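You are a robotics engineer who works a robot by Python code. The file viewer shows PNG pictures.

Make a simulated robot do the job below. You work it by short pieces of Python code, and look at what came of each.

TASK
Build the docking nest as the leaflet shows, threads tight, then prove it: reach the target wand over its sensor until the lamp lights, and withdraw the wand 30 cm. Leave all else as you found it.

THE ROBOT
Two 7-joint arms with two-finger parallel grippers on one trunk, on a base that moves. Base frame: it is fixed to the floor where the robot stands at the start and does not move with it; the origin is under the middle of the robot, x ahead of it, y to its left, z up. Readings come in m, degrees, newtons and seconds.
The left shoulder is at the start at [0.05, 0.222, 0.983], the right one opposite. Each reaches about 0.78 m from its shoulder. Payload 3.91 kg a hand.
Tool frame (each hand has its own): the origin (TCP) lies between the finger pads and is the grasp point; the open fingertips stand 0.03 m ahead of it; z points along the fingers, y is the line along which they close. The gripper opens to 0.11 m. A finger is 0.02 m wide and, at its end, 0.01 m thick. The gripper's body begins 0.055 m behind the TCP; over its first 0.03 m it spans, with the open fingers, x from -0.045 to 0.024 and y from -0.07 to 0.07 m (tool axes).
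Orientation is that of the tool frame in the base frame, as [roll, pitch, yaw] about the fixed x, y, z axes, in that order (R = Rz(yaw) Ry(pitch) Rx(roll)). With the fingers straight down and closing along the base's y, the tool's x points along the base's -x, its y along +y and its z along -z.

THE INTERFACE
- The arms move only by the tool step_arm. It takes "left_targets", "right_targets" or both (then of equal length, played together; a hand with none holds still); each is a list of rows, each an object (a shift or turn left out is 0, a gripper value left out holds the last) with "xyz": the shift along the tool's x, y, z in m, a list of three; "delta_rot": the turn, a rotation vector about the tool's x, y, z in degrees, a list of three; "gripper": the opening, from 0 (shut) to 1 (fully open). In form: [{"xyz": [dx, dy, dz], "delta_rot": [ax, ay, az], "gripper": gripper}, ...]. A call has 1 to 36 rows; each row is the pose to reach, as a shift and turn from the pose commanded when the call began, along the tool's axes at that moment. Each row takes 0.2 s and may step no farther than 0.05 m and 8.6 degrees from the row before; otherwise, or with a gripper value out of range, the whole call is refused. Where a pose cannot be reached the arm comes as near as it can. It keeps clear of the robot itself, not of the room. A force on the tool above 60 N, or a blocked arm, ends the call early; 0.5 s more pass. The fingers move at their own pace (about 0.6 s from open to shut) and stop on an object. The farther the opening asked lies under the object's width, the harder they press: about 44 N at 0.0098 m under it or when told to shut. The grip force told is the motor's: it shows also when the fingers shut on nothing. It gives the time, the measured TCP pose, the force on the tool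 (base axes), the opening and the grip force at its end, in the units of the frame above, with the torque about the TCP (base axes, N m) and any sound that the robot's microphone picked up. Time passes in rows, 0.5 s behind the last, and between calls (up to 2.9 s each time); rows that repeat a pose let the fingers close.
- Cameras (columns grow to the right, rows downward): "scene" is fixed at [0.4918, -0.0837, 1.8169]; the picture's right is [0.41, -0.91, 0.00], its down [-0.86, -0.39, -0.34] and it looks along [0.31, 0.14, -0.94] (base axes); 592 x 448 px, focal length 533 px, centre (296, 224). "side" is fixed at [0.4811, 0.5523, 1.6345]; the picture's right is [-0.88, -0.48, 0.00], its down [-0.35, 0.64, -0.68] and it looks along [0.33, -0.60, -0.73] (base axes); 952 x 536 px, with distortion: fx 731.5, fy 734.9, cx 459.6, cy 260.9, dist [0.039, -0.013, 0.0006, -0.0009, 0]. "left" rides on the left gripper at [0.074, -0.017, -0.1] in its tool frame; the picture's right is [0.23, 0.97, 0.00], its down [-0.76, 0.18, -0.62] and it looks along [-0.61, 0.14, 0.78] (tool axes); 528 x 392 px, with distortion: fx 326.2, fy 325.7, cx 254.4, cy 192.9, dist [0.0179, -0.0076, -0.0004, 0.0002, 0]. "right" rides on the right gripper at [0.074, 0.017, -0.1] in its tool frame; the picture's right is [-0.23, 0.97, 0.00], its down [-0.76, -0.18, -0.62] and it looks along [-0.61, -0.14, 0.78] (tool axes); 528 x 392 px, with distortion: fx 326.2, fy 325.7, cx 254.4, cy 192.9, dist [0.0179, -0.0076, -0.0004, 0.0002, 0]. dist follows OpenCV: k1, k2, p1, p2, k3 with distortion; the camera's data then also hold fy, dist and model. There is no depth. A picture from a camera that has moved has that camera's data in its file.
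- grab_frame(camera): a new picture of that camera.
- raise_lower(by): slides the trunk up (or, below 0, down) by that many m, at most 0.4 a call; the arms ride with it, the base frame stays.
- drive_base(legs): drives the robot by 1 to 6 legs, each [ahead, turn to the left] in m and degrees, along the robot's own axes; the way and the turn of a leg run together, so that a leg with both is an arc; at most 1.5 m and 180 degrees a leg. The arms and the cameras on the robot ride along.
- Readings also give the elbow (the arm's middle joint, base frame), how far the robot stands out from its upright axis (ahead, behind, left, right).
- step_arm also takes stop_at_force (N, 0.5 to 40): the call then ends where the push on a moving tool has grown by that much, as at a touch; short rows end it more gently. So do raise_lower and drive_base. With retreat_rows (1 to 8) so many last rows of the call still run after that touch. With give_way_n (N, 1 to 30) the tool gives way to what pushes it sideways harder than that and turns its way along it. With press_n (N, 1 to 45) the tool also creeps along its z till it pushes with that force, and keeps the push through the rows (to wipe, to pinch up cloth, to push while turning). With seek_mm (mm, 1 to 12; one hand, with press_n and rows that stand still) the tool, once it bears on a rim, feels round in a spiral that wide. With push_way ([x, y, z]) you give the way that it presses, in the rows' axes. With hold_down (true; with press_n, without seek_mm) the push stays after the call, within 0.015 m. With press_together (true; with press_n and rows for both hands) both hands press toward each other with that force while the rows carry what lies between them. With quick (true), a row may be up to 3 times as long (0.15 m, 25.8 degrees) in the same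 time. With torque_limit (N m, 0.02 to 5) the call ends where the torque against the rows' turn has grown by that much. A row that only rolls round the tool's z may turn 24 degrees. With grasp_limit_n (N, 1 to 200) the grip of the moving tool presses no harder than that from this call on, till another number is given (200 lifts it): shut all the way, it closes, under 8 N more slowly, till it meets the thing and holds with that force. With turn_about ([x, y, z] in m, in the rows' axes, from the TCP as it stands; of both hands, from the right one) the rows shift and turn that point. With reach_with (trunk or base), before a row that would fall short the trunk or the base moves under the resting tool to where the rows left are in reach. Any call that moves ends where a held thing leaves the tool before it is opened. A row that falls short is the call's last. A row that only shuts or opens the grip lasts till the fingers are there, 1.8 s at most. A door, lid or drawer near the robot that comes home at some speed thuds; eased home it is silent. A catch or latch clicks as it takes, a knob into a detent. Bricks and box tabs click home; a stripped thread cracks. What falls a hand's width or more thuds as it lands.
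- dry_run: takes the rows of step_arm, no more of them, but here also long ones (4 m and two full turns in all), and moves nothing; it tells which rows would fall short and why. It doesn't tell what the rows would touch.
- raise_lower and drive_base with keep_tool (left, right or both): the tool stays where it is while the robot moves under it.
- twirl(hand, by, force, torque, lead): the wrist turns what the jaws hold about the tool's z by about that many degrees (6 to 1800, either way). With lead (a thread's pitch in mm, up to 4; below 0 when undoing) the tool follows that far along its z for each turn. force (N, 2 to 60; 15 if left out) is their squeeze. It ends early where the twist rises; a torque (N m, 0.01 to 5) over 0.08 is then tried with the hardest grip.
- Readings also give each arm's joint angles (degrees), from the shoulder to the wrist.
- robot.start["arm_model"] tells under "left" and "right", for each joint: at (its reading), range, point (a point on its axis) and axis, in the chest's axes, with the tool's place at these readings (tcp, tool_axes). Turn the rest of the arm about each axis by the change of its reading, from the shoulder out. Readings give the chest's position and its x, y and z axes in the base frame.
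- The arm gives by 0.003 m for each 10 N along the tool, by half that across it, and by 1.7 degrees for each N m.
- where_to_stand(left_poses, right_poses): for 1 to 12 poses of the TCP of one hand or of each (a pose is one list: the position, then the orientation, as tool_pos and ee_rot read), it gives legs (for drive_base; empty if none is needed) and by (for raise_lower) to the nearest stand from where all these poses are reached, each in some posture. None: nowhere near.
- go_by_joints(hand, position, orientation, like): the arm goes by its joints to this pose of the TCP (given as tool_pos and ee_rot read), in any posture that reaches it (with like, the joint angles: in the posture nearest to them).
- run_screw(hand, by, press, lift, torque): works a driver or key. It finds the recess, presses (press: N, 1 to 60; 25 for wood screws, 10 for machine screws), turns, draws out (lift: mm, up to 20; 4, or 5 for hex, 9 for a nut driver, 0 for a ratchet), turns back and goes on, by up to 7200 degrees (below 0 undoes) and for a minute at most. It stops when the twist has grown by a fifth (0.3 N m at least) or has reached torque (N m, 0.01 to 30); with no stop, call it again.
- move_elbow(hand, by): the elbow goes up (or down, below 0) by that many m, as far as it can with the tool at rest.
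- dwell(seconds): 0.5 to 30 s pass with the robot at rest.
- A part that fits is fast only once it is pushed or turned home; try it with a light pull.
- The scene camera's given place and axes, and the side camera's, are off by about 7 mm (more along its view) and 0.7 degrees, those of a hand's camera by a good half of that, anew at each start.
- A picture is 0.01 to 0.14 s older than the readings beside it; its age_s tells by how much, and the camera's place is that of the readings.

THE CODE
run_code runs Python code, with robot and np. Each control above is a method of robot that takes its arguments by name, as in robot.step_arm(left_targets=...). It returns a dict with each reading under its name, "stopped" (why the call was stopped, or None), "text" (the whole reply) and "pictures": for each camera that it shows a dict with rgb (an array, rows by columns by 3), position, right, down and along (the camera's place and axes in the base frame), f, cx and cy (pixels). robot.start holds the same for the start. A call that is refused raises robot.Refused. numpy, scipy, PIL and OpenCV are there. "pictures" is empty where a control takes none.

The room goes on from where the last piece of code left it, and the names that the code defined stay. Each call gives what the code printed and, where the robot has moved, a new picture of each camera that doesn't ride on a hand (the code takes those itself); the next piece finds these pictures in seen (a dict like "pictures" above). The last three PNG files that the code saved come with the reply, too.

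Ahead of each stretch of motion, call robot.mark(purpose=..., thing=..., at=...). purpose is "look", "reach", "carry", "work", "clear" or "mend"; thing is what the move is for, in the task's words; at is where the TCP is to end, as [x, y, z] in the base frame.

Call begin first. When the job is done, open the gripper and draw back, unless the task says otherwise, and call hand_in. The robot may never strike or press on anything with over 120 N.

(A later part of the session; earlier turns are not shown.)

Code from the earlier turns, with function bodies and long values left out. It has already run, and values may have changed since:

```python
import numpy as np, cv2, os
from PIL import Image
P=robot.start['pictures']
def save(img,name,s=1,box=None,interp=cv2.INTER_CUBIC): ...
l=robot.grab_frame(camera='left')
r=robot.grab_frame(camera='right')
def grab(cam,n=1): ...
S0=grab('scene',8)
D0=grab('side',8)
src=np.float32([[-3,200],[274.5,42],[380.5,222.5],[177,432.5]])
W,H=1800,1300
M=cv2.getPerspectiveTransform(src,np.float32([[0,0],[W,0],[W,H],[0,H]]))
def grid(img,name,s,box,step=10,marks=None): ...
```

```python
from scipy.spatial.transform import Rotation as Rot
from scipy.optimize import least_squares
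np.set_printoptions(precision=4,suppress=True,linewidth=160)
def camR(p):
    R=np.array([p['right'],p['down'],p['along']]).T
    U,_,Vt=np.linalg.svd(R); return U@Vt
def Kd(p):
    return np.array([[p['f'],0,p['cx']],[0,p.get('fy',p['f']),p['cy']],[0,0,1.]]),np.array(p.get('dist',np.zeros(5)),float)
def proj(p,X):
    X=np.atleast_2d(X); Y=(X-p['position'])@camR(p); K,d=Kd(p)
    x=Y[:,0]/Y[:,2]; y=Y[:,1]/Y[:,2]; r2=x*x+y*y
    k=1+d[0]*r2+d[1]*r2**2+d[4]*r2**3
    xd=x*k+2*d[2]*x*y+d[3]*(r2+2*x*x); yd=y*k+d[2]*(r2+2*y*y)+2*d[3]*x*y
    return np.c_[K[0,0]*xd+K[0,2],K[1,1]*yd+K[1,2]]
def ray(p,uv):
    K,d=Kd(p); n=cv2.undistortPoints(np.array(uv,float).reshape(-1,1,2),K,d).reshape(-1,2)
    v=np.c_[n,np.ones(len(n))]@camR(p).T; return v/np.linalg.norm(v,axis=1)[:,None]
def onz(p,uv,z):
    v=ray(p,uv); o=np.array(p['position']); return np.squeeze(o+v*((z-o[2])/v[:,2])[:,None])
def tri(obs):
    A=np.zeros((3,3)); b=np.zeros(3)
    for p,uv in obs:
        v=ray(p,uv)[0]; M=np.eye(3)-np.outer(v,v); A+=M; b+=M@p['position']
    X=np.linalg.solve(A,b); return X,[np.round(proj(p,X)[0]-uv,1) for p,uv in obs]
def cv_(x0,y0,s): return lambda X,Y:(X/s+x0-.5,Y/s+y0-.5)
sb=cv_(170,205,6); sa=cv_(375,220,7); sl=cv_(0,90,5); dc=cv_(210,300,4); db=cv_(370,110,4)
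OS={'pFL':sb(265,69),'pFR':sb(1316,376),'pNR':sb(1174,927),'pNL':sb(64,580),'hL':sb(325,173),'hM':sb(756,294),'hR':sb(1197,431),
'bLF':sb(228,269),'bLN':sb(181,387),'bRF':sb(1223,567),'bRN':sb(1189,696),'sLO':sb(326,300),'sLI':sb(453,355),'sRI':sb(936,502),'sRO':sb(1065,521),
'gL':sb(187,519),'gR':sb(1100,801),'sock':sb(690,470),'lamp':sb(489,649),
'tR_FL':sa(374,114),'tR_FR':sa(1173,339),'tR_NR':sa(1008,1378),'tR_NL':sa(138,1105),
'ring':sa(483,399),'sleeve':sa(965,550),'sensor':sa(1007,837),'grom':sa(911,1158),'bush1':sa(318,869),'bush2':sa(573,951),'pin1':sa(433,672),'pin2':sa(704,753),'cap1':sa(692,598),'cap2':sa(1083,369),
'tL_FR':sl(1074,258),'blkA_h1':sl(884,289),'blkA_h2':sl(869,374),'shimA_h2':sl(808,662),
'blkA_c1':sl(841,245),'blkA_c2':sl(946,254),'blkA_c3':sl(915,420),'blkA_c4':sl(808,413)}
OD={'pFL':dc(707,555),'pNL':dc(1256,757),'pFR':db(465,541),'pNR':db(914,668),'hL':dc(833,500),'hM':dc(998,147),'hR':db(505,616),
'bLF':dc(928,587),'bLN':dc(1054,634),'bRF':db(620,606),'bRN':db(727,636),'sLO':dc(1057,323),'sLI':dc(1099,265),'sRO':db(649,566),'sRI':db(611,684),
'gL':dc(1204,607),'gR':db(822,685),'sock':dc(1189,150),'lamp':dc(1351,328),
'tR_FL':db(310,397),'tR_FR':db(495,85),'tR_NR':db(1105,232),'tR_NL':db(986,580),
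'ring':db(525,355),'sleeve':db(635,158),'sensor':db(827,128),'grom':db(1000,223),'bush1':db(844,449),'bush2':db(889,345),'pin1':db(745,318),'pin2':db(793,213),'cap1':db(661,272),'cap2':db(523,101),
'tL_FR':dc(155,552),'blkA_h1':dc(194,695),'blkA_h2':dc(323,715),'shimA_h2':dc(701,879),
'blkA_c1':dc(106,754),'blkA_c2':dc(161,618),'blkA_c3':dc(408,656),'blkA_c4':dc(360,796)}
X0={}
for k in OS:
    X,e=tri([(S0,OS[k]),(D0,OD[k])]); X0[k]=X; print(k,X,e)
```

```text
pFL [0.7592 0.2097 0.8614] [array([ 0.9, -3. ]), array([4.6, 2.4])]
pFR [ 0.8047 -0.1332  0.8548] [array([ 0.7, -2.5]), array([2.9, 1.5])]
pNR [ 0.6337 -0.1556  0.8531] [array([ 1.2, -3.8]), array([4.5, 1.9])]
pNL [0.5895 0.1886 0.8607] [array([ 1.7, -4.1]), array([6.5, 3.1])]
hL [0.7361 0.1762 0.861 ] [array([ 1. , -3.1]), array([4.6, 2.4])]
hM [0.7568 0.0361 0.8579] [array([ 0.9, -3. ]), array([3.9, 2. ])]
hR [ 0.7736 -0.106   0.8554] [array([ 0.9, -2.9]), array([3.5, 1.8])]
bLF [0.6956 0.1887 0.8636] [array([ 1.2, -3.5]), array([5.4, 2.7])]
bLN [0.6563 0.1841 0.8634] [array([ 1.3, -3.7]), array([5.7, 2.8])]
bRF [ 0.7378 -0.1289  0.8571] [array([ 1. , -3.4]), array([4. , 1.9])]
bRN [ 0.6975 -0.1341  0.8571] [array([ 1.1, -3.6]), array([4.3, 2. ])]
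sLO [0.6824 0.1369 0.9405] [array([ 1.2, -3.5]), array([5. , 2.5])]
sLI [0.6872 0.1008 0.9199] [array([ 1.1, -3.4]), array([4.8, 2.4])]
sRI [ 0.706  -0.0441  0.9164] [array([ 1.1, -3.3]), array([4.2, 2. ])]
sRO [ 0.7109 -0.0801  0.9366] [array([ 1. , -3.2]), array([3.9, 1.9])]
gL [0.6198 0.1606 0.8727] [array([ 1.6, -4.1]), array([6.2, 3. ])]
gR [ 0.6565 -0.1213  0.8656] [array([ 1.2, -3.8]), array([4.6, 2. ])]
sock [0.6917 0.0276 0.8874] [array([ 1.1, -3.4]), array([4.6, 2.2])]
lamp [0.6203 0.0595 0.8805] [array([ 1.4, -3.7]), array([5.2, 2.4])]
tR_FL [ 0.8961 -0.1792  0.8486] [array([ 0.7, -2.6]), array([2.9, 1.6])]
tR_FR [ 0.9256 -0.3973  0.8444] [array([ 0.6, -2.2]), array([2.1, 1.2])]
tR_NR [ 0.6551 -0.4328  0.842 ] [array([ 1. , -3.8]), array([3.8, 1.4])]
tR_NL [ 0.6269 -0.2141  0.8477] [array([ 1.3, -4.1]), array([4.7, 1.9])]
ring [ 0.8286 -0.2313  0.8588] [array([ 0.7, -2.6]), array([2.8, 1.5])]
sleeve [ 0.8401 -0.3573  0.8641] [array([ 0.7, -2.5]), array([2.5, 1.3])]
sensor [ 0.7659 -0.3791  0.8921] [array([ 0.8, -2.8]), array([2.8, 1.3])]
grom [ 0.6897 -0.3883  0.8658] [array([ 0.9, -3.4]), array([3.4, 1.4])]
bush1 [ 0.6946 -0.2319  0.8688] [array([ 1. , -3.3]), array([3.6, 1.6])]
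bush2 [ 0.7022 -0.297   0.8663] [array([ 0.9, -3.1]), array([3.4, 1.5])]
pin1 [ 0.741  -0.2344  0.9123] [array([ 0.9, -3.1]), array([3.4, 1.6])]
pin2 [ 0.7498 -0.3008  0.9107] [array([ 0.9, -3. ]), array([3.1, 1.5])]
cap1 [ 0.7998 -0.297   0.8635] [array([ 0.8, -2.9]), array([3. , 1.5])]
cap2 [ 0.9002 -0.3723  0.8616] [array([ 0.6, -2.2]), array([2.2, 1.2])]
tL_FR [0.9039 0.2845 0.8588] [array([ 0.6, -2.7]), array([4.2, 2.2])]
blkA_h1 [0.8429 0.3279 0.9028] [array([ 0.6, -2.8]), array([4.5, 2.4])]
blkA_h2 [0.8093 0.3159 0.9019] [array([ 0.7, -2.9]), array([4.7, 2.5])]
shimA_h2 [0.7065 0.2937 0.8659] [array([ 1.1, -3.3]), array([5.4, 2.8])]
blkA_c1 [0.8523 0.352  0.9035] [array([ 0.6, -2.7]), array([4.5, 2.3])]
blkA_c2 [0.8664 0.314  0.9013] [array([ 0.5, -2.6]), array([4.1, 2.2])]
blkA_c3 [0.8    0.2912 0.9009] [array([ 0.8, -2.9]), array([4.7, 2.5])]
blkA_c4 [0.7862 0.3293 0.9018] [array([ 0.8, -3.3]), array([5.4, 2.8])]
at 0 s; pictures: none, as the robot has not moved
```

```python
for n,uv in {'edge1':(0,284),'edge2':(170,338),'edge3':(450,429)}.items(): print(n,onz(S0,uv,0.845))
for n,uv in {'edge1':(577,536),'edge2':(600,445),'edge3':(695,110)}.items(): print(n,onz(D0,uv,0.845))
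for n,uv in {'wand top':sl(198,105),'wand hb':sl(80,320),'flag':sl(20,560)}.items(): print(n,onz(S0,uv,0.865))
for n,uv,z in [('blkB',sl(276,749),.90),('crA',sl(610,836),.868),('crB',sl(517,313),.868),('nutA',sl(535,629),.872),('nutB',sl(646,430),.872),('wA',sl(744,272),.856),('wB',sl(422,433),.856),('shA',sl(764,650),.865),('shB',sl(394,589),.865)]:
    print(n,onz(S0,uv,z))
AM=robot.start['arm_model']
def fk(hand,q,full=False):
    m=AM[hand]; R=np.eye(3); t=np.zeros(3); pts=[]
    for i in range(7):
        a=np.array(m['axis'][i]); a=a/np.linalg.norm(a); p=np.array(m['point'][i])
        pts.append(R@p+t)
        Ri=Rot.from_rotvec(a*np.radians(q[i]-m['at'][i])).as_matrix()
        t=R@(p-Ri@p)+t; R=R@Ri
    P=R@np.array(m['tcp'])+t; A=R@np.array(m['tool_axes']).T
    return (P,A,pts) if full else (P,A)
def Rdown(yaw):  # yaw 0 = start orientation (camera on the robot's side)
    return Rot.from_euler('xyz',[180,0,180+yaw],degrees=True).as_matrix()
def ik(hand,P,R,q0=None,w=0.002):
    m=AM[hand]; rg=np.array(m['range']); q0=np.clip(np.array(m['at'] if q0 is None else q0,float),rg[:,0]+1,rg[:,1]-1)
    def f(q):
        p,A=fk(hand,q); return np.r_[(p-P)*1000,np.degrees(Rot.from_matrix(A@R.T).as_rotvec())*3,(q-q0)*w]
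    s=least_squares(f,q0,bounds=(rg[:,0],rg[:,1])); return s.x,np.linalg.norm(s.fun[:6])
for hand,sg in (('left',1),('right',-1)):
  for P in ([.35,0,-.25],[.4,.2*sg,-.25],[.55,.35*sg,-.25],[.4,-.15*sg,-.25],[.3,-.13*sg,-.25]):
    q,e=ik(hand,np.array(P),Rdown(0)); print(hand,P,np.round(q),round(e,1),fk(hand,q,True)[2][3])
```

```text
edge1 [0.4726 0.5131 0.845 ]
edge2 [0.5167 0.1767 0.845 ]
edge3 [ 0.58   -0.3316  0.845 ]
edge1 [0.5257 0.2024 0.845 ]
edge2 [0.5429 0.0879 0.845 ]
edge3 [ 0.6354 -0.6265  0.845 ]
wand top [0.8092 0.6405 0.865 ]
wand hb [0.7067 0.6279 0.865 ]
flag [0.6109 0.5896 0.865 ]
blkB [0.5834 0.4375 0.9   ]
crA [0.6091 0.3245 0.868 ]
crB [0.7806 0.4693 0.868 ]
nutA [0.6673 0.3906 0.872 ]
nutB [0.7564 0.3946 0.872 ]
wA [0.8382 0.4024 0.856 ]
wB [0.7231 0.4827 0.856 ]
shA [0.6973 0.3103 0.865 ]
shB [0.6603 0.4519 0.865 ]
left [0.35, 0, -0.25] [  91.   15. -103.  108.  -92.   78.  -87.] 0.0 [0.3423 0.2816 0.003 ]
left [0.4, 0.2, -0.25] [  94.   51. -106.  113.  -93.   77. -117.] 0.0 [0.254  0.4397 0.0074]
left [0.55, 0.35, -0.25] [  91.   45. -105.   63.  -83.   78. -162.] 0.0 [ 0.2755  0.4174 -0.0015]
left [0.4, -0.15, -0.25] [  92.  -16. -105.   65.  -82.   77. -100.] 0.0 [0.3313 0.1229 0.004 ]
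left [0.3, -0.13, -0.25] [  93.  -11. -104.   92.  -87.   75.  -78.] 0.0 [0.3384 0.147  0.0113]
right [0.35, 0, -0.25] [  89.   16. -101.  108.  -94.   80.  -88.] 0.0 [ 0.3418 -0.2838 -0.0076]
right [0.4, -0.2, -0.25] [  91.   51. -103.  113.  -94.   78. -117.] 0.0 [ 0.2526 -0.4411 -0.0011]
right [0.55, -0.35, -0.25] [  89.   45. -101.   63.  -85.   79. -162.] 0.0 [ 0.2746 -0.4184 -0.0072]
right [0.4, 0.15, -0.25] [  90.  -15. -103.   65.  -84.   78. -100.] 0.0 [ 0.3319 -0.1248 -0.0036]
right [0.3, 0.13, -0.25] [  91.  -10. -102.   92.  -90.   78.  -78.] 0.0 [ 0.3393 -0.1496  0.0003]
at 0 s; pictures: none, as the robot has not moved
```

```python
ST={'r':robot.start}
def show(r,hands=('left','right')):
    ST['r']=r
    s='t=%.1f stopped=%s'%(r['clock'],r['stopped'])
    for h in hands:
        s+='\n %s pos %s rot %s F %s M %s gap %.4f gf %.1f q %s'%(h,np.array(r[h+'_tool_pos']),np.array(r[h+'_ee_rot']),np.array(r[h+'_force']),np.array(r[h+'_moment']),r[h+'_finger_gap'],r[h+'_gripper_force'],np.round(r[h+'_joint angles']))
    print(s)
robot.mark(purpose='reach',thing='parts trays and base plate',at=[0.62,-0.05,1.27])
r=robot.raise_lower(by=0.19); show(r)
r=robot.drive_base(legs=[[0.23,7.2]]); show(r); print(r['text'])
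```

```text
t=2.9 stopped=None
 left pos [0.3795 0.1357 1.2786] rot [-180.     0.1 -179.9] F [-0.4 -0.1  0.3] M [ 0.    0.   -0.01] gap 0.1099 gf 0.1 q [ 128.   31.  -84.   87.  -56.  115. -115.]
 right pos [ 0.385  -0.1194  1.2681] rot [179.9   0.  179.7] F [ 0.4  0.6 -0.2] M [-0.04  0.01 -0.02] gap 0.1101 gf 0.0 q [ 124.   29.  -81.   87.  -59.  115. -112.]
t=5.0 stopped=None
 left pos [0.587  0.1962 1.2783] rot [-179.9    0.1 -172.8] F [0.2 0.6 1. ] M [0.   0.01 0.03] gap 0.1099 gf 0.0 q [ 128.   31.  -84.   87.  -56.  115. -115.]
 right pos [ 0.6246 -0.0558  1.2685] rot [ 179.9    0.1 -173. ] F [-0.3  0.4  0.7] M [ 0.05 -0.02 -0.01] gap 0.1101 gf 0.0 q [ 124.   29.  -81.   87.  -59.  115. -112.]
clock: 5.0
left_tool_pos: [0.587, 0.1962, 1.2783]
left_ee_rot: [-179.9, 0.1, -172.8]
left_force: [0.2, 0.6, 1.0]
left_moment: [0.0, 0.01, 0.03]
left_finger_gap: 0.1099
left_gripper_force: 0.0
left_joint angles: [127.6, 31.4, -83.7, 87.1, -56.5, 115.4, -114.6]
left_elbow: [0.4362, 0.4042, 1.3351]
right_tool_pos: [0.6246, -0.0558, 1.2685]
right_ee_rot: [179.9, 0.1, -173.0]
right_force: [-0.3, 0.4, 0.7]
right_moment: [0.05, -0.02, -0.01]
right_finger_gap: 0.1101
right_gripper_force: 0.0
right_joint angles: [124.0, 28.9, -80.6, 86.7, -59.0, 115.3, -112.3]
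right_elbow: [0.5387, -0.2998, 1.3274]
trunk travel left (down, up): [-0.414, 0.069]
robot x, y, heading: [0.227, 0.0143, 7.2]
stands out: [0.431, 0.293, 0.425, 0.415]
chest position: [0.2284, 0.0153, 1.1714]
chest axes: [[0.9922, 0.1245, -0.0005], [-0.1245, 0.9922, 0.0], [0.0005, 0.0001, 1.0]]
at 5 s; pictures: scene, side
```

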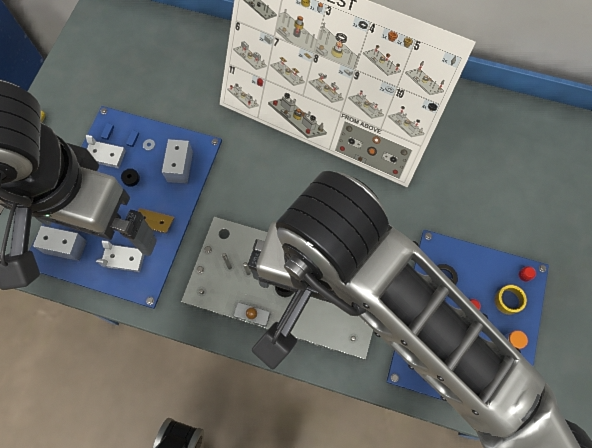

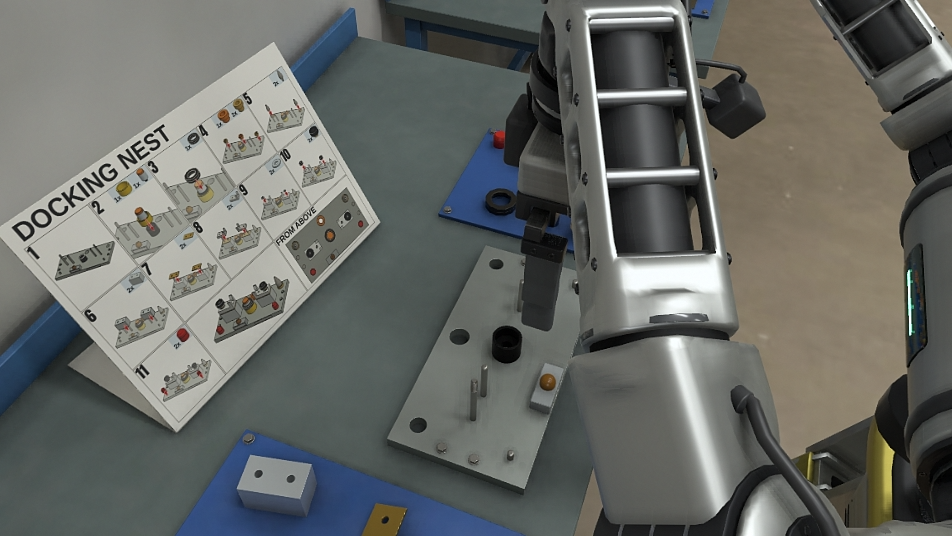

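```python
TH=np.radians(7.3); RT=np.array([[np.cos(TH),-np.sin(TH),0],[np.sin(TH),np.cos(TH),0],[0,0,1]])
VIEWS={}
def look(hand,name,n=3):
    p=grab(hand,n); p['hand']=hand; p['tcp']=np.array(ST['r'][hand+'_tool_pos']); p['rot']=np.array(ST['r'][hand+'_ee_rot']); VIEWS[name]=p; return p
for uv in [(905,280),(868,480),(878,420),(810,460),(805,500)]:
    print(uv,[np.round(onz(D0,uv,z)@RT,3) for z in (1.2,1.0,0.845,0.6,0.3)])
l=look('left','L0'); r_=look('right','R0')
save(l['rgb'][::-1,::-1],'a.png',2.5); save(r_['rgb'][::-1,::-1],'b.png',2.5)
save(seen['side']['rgb'],'c.png',3,(740,200,952,536))
```

```text
(905, 280) [array([0.361, 0.001, 1.2  ]), array([ 0.275, -0.222,  1.   ]), array([ 0.209, -0.395,  0.845]), array([ 0.104, -0.669,  0.6  ]), array([-0.025, -1.004,  0.3  ])]
(868, 480) [array([0.386, 0.191, 1.2  ]), array([0.312, 0.054, 1.   ]), array([ 0.255, -0.051,  0.845]), array([ 0.164, -0.218,  0.6  ]), array([ 0.053, -0.423,  0.3  ])]
(878, 420) [array([0.381, 0.142, 1.2  ]), array([ 0.304, -0.016,  1.   ]), array([ 0.244, -0.139,  0.845]), array([ 0.15 , -0.333,  0.6  ]), array([ 0.035, -0.571,  0.3  ])]
(810, 460) [array([0.421, 0.19 , 1.2  ]), array([0.363, 0.053, 1.   ]), array([ 0.317, -0.053,  0.845]), array([ 0.246, -0.22 ,  0.6  ]), array([ 0.159, -0.426,  0.3  ])]
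(805, 500) [array([0.422, 0.219, 1.2  ]), array([0.365, 0.096, 1.   ]), array([0.32 , 0.   , 0.845]), array([ 0.249, -0.151,  0.6  ]), array([ 0.163, -0.336,  0.3  ])]
at 5 s; pictures: a.png, b.png, c.png
```

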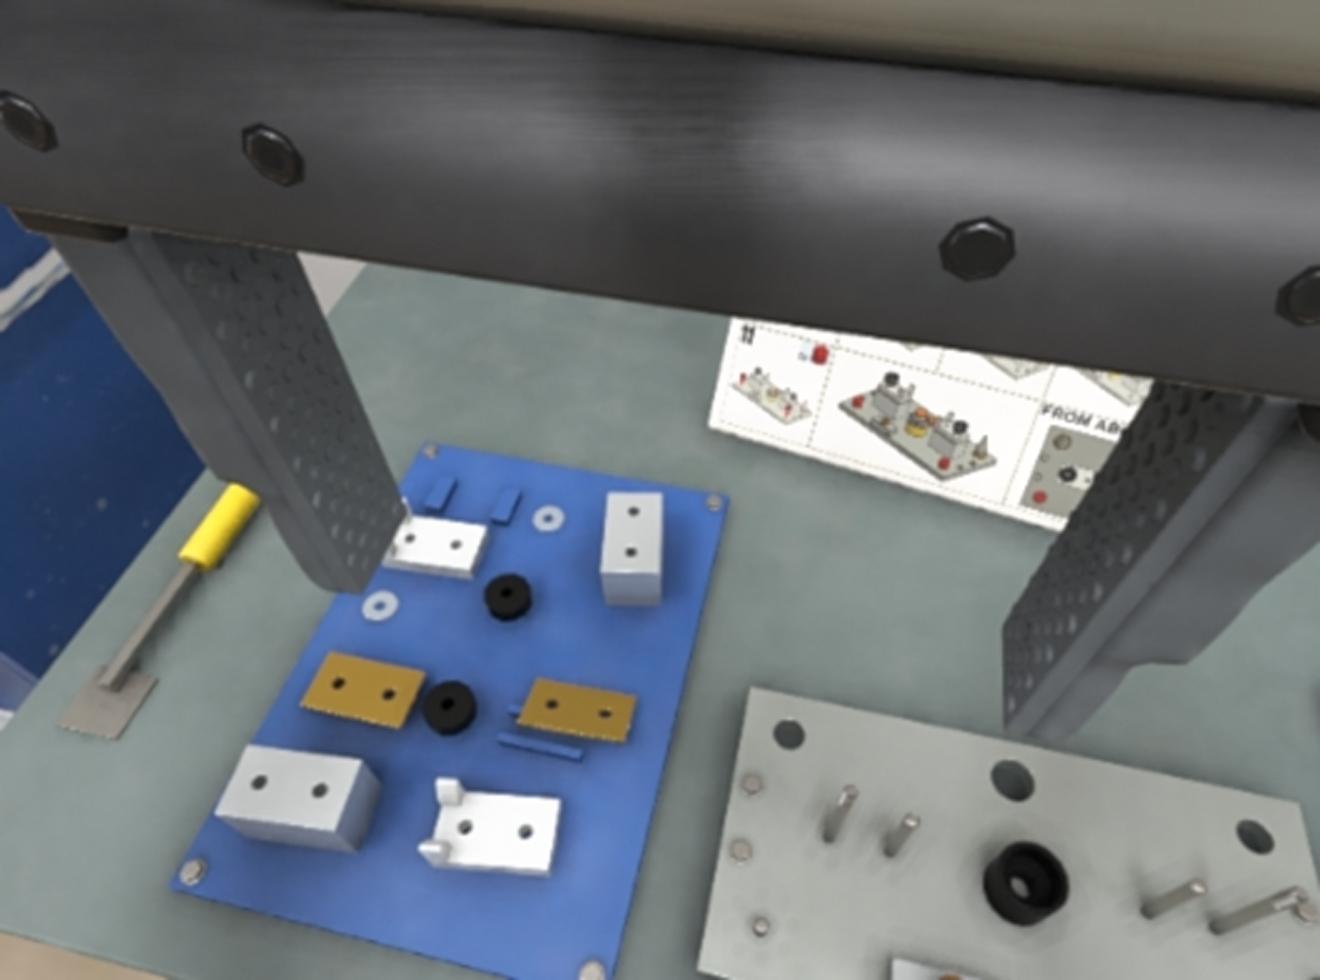

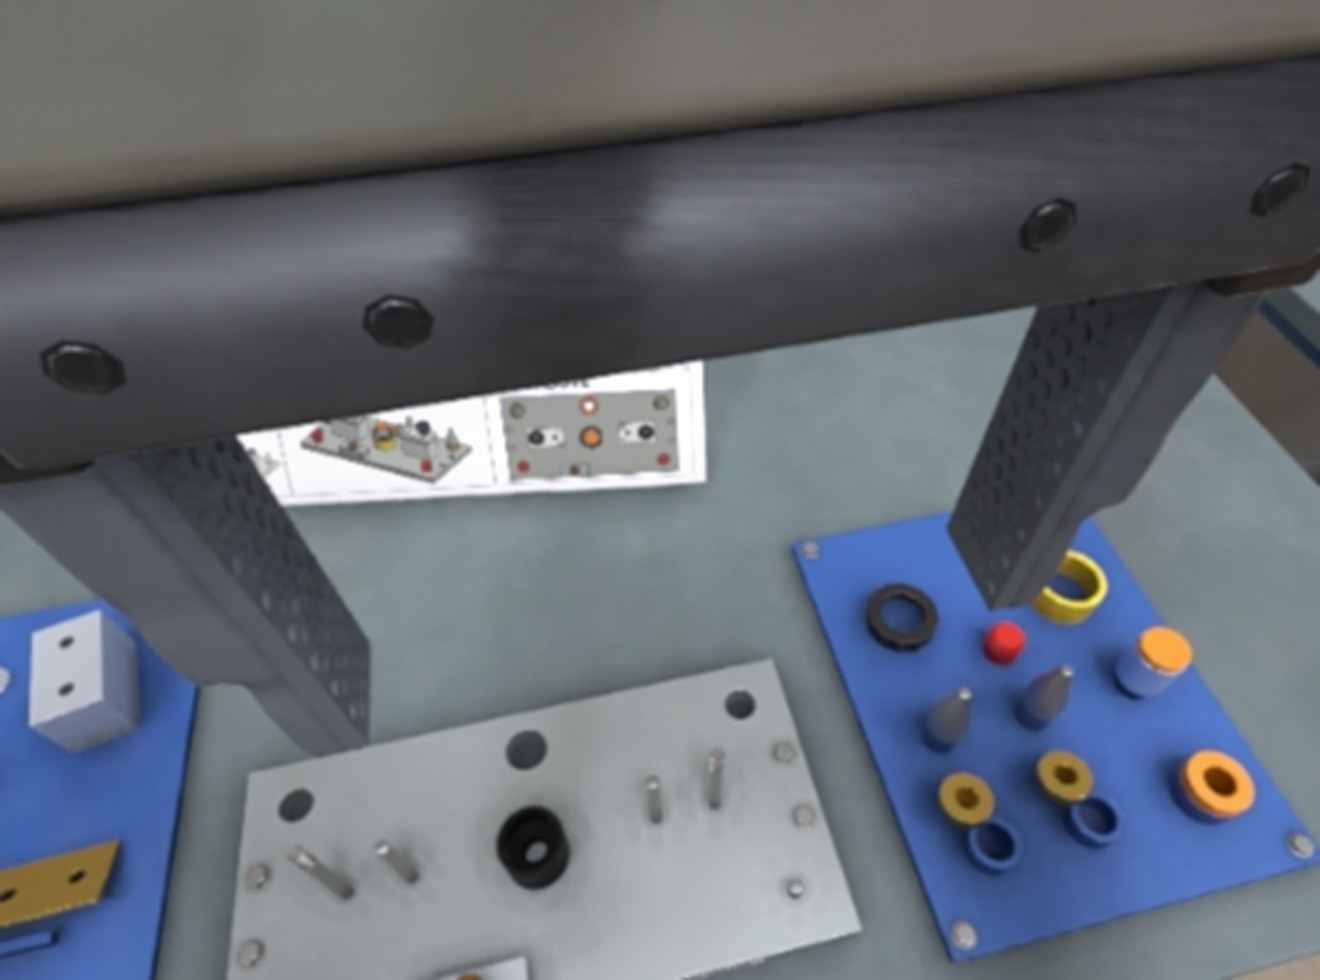

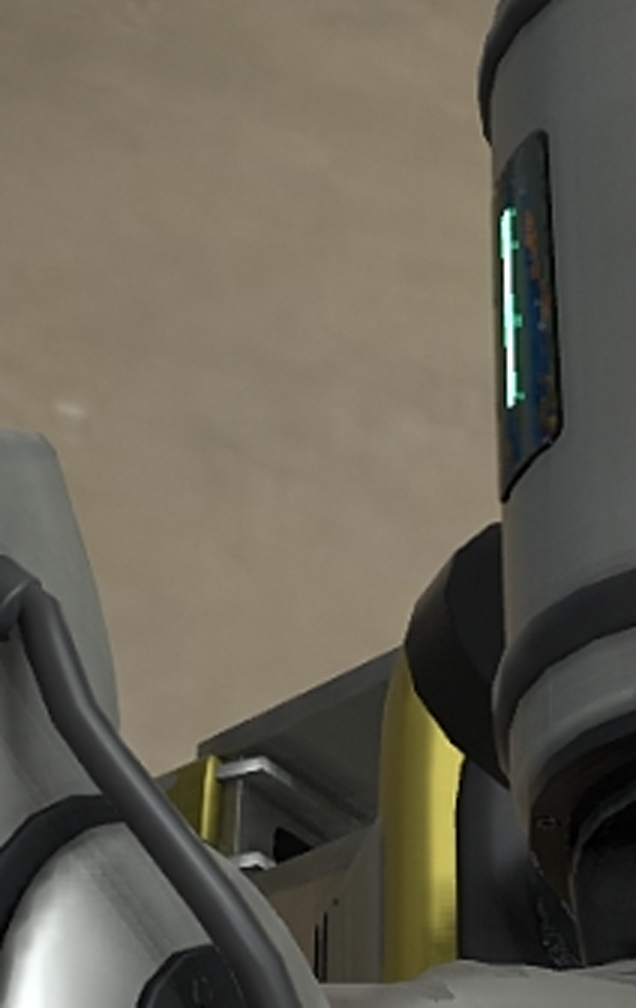

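```python
r=robot.drive_base(legs=[[0.095,0]]); show(r); print(r['robot x, y, heading'],r['chest position'],r['chest axes'])
l=look('left','L1'); r_=look('right','R1')
save(l['rgb'][::-1,::-1],'a.png',2.5); save(r_['rgb'][::-1,::-1],'b.png',2.5)
```

```text
t=6.4 stopped=None
 left pos [0.6821 0.2065 1.2782] rot [-179.9    0.1 -172.8] F [ 0.  -0.5  1.1] M [-0.02  0.    0.01] gap 0.1099 gf 0.1 q [ 128.   31.  -84.   87.  -56.  115. -115.]
 right pos [ 0.7211 -0.044   1.268 ] rot [ 179.9    0.1 -173. ] F [-0.1 -0.5 -0.7] M [0.   0.01 0.  ] gap 0.1101 gf 0.2 q [ 124.   29.  -81.   87.  -59.  115. -112.]
[0.3197, 0.0229, 7.3] [0.3201, 0.0262, 1.1719] [[0.9922, 0.1245, -0.0005], [-0.1245, 0.9922, 0.0], [0.0005, 0.0001, 1.0]]
at 6 s; pictures: scene, side, a.png, b.png
```

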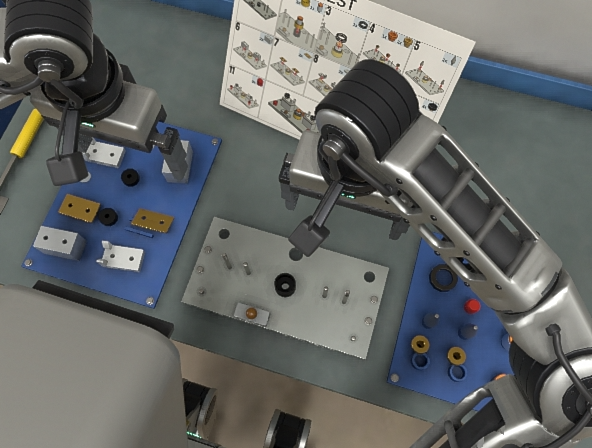

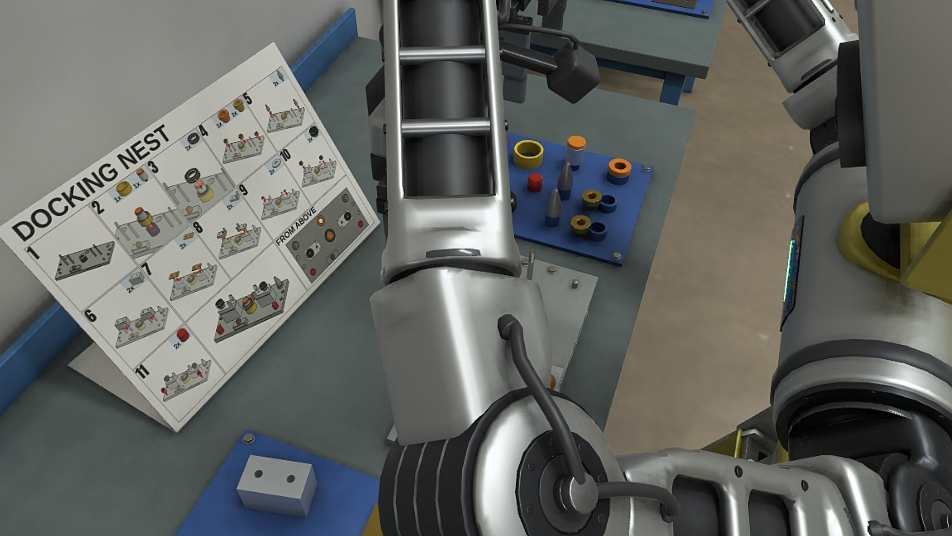

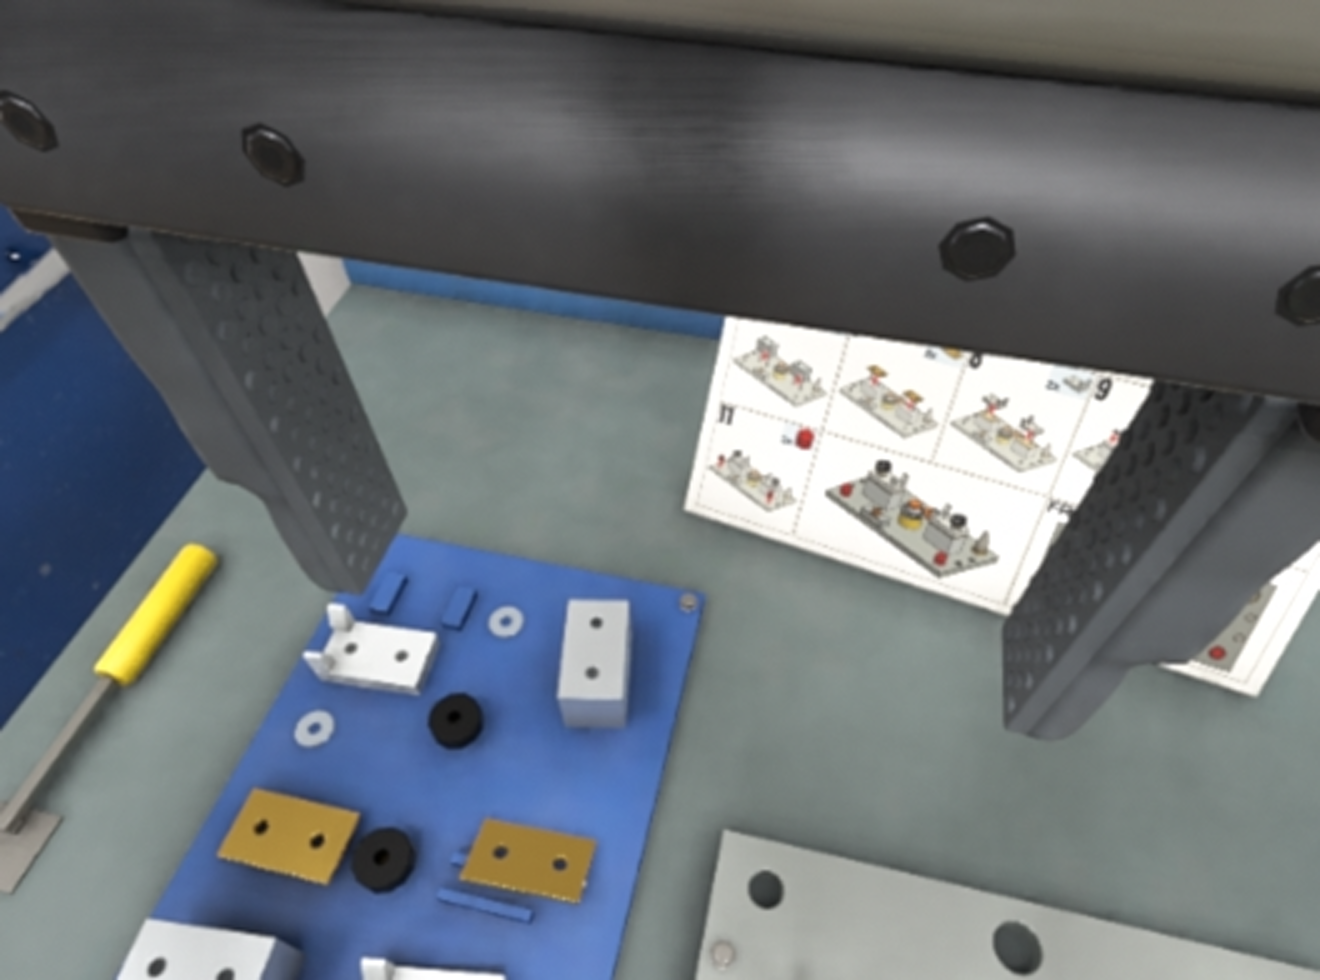

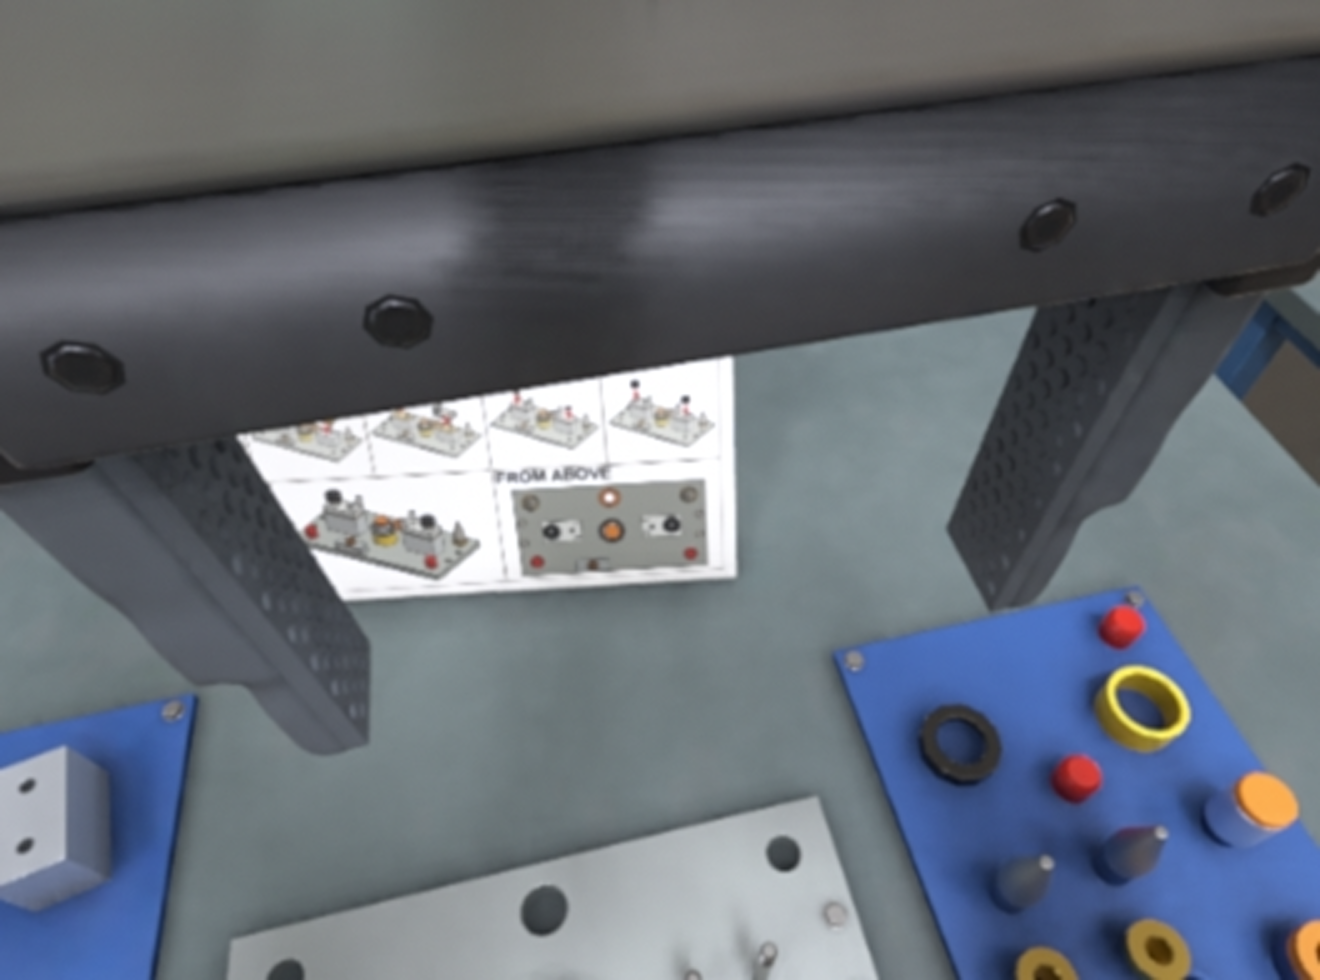

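```python
def hf(X,Y,s=2.5): return (527-(X/s-.5),391-(Y/s-.5))
S0['hand']='scene'; D0['hand']='side'; VIEWS['S0']=S0; VIEWS['D0']=D0
OBS={}  # (view,name)->(u,v,sigma)
def addobs(view,d,conv=None,sig=.7):
    for k,v in d.items():
        uv=conv(*v) if conv else v; OBS[(view,k)]=(uv[0],uv[1],sig)
addobs('S0',OS); addobs('D0',OD)
addobs('S0',dict(shimA_h1=(719,638),shimB_h1=(351,576),shimB_h2=(438,601),blkB_h1=(229,739),blkB_h2=(323,759),crA_h1=(562,829),crA_h2=(658,843),crB_h1=(474,304),crB_h2=(560,323),wA=(744,272),wB=(422,433),nutA=(535,629),nutB=(646,430)),sl)
addobs('L0',dict(hL=(789,734),hM=(1012,780),hR=(1255,837),pFL=(750,687),blkA_h1=(633,511),blkA_h2=(631,552),shimA_h2=(605,713),shimA_h1=(552,704),shimB_h1=(339,683),shimB_h2=(389,694),blkB_h1=(259,782),blkB_h2=(320,790),crA_h1=(465,827),crA_h2=(525,831),crB_h1=(409,538),crB_h2=(456,545),wA=(548,518),wB=(380,606),tL_FR=(713,501),nutA=(447,703),nutB=(506,592),gL=(761,927),sLO=(850,792),sLI=(912,820),sRI=(1199,886)),hf)
addobs('L1',dict(hL=(765,889),hM=(1017,947),pFL=(724,829),blkA_h1=(596,622),blkA_h2=(591,672),shimA_h2=(559,863),shimA_h1=(500,852),shimB_h1=(261,827),shimB_h2=(317,841),crB_h1=(350,648),crB_h2=(401,656),wA=(505,621),wB=(314,728),tL_FR=(688,602),nutA=(381,856),nutB=(453,716),blkB_h1=(156,966)),hf)
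addobs('R0',dict(hL=(296,805),hM=(526,750),hR=(740,704),pFL=(248,772),pFR=(772,659),pNR=(861,930),blkA_h1=(67,642),blkA_h2=(66,689),shimA_h2=(77,876),ring=(902,613),sensor=(1165,650),grom=(1220,782),bush1=(967,797),bush2=(1066,775),pin1=(964,693),pin2=(1067,671),tR_FL=(810,549),tR_NL=(963,935),tR_NR=(1301,845),gR=(796,887),sLO=(297,854),sLI=(383,847),sRI=(653,783),sRO=(717,755)),hf)
addobs('R1',dict(hM=(544,910),hR=(784,853),pFL=(231,939),pFR=(818,797),blkA_h1=(27,785),blkA_h2=(25,846),ring=(962,741),sleeve=(1146,700),sensor=(1268,799),bush2=(1160,951),pin1=(1046,863),pin2=(1160,833),tR_FL=(854,660),tR_FR=(1135,598),tL_FR=(173,710)),hf)
# nominal mounts
def toolR(rot): return Rot.from_euler('xyz',rot,degrees=True).as_matrix()
for n in ('L0','L1','R0','R1'):
    p=VIEWS[n]; Rt=toolR(p['rot']); print(n,Rt.T@(p['position']-p['tcp']),(Rt.T@camR(p)).T.ravel())
def nominal(hand):
    pos=np.array([.074,-.017 if hand=='left' else .017,-.1]); a=-pos/np.linalg.norm(pos)
    r=np.cross(a,[0,0,1.]); r/=np.linalg.norm(r); 
    if r[1]<0: r=-r
    return pos,np.array([r,np.cross(a,r),a]).T
print(nominal('left'))
save(VIEWS['R1']['rgb'][::-1,::-1],'a.png',10,(100,220,180,320)); save(VIEWS['R1']['rgb'][::-1,::-1],'b.png',10,(360,170,460,260))
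```

```text
L0 [ 0.0718 -0.017  -0.1   ] [ 0.2264  0.974  -0.0016 -0.7622  0.1762 -0.6229 -0.6064  0.1422  0.7823]
L1 [ 0.073  -0.0151 -0.1003] [ 0.2268  0.9739 -0.0024 -0.762   0.1759 -0.6233 -0.6066  0.1432  0.782 ]
R0 [ 0.0727  0.017  -0.0993] [-0.2276  0.9738  0.0015 -0.7619 -0.1771 -0.6229 -0.6063 -0.1429  0.7823]
R1 [ 0.0756  0.0178 -0.0996] [-0.2274  0.9738 -0.0002 -0.7619 -0.178  -0.6228 -0.6065 -0.1414  0.7824]
(array([ 0.074, -0.017, -0.1  ]), array([[ 0.2239, -0.7762, -0.5894],
       [ 0.9746,  0.1783,  0.1354],
       [-0.    , -0.6047,  0.7964]]))
at 6 s; pictures: a.png, b.png
```

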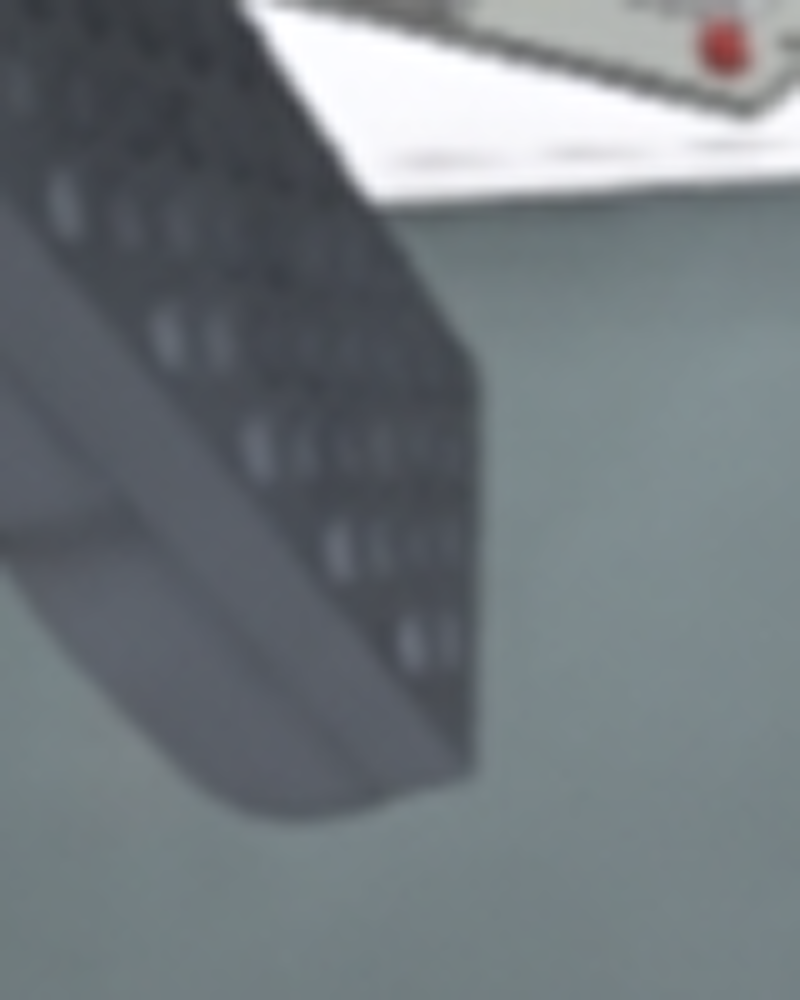

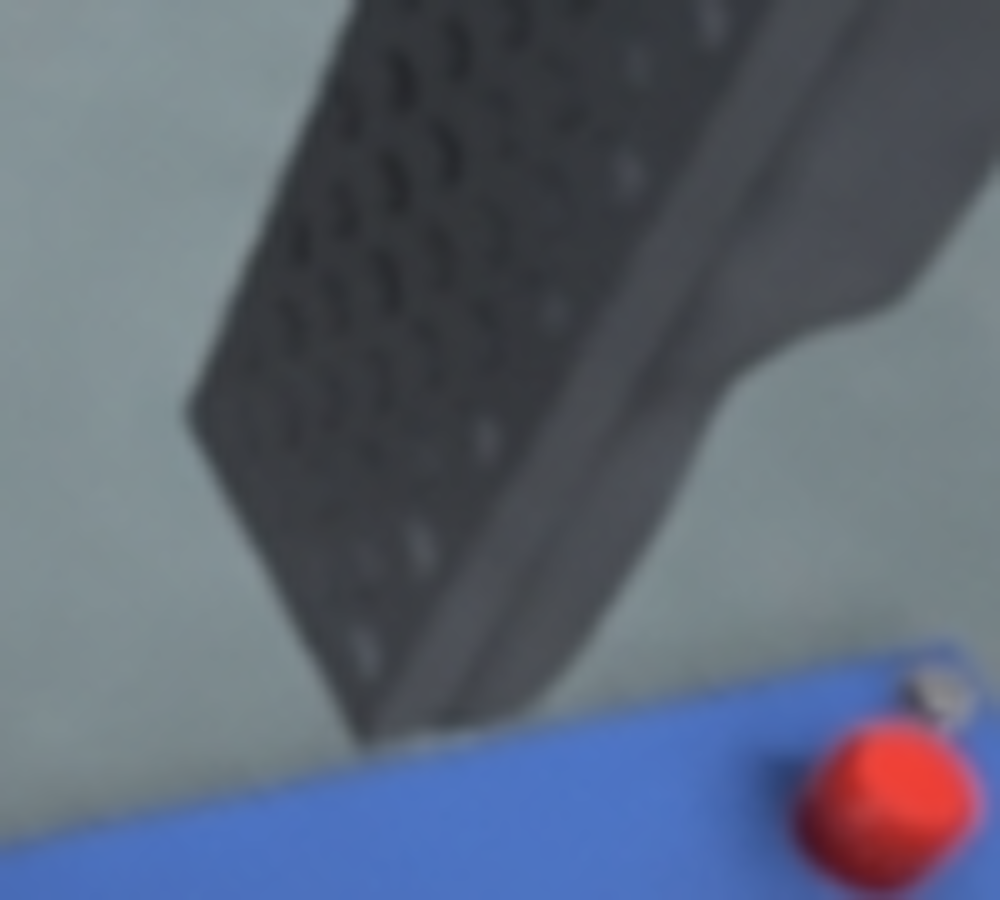

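```python
save(VIEWS['L1']['rgb'][::-1,::-1],'a.png',10,(100,170,190,260)); save(VIEWS['L1']['rgb'][::-1,::-1],'b.png',10,(380,215,470,310))
```

```text
at 6 s; pictures: a.png, b.png
```

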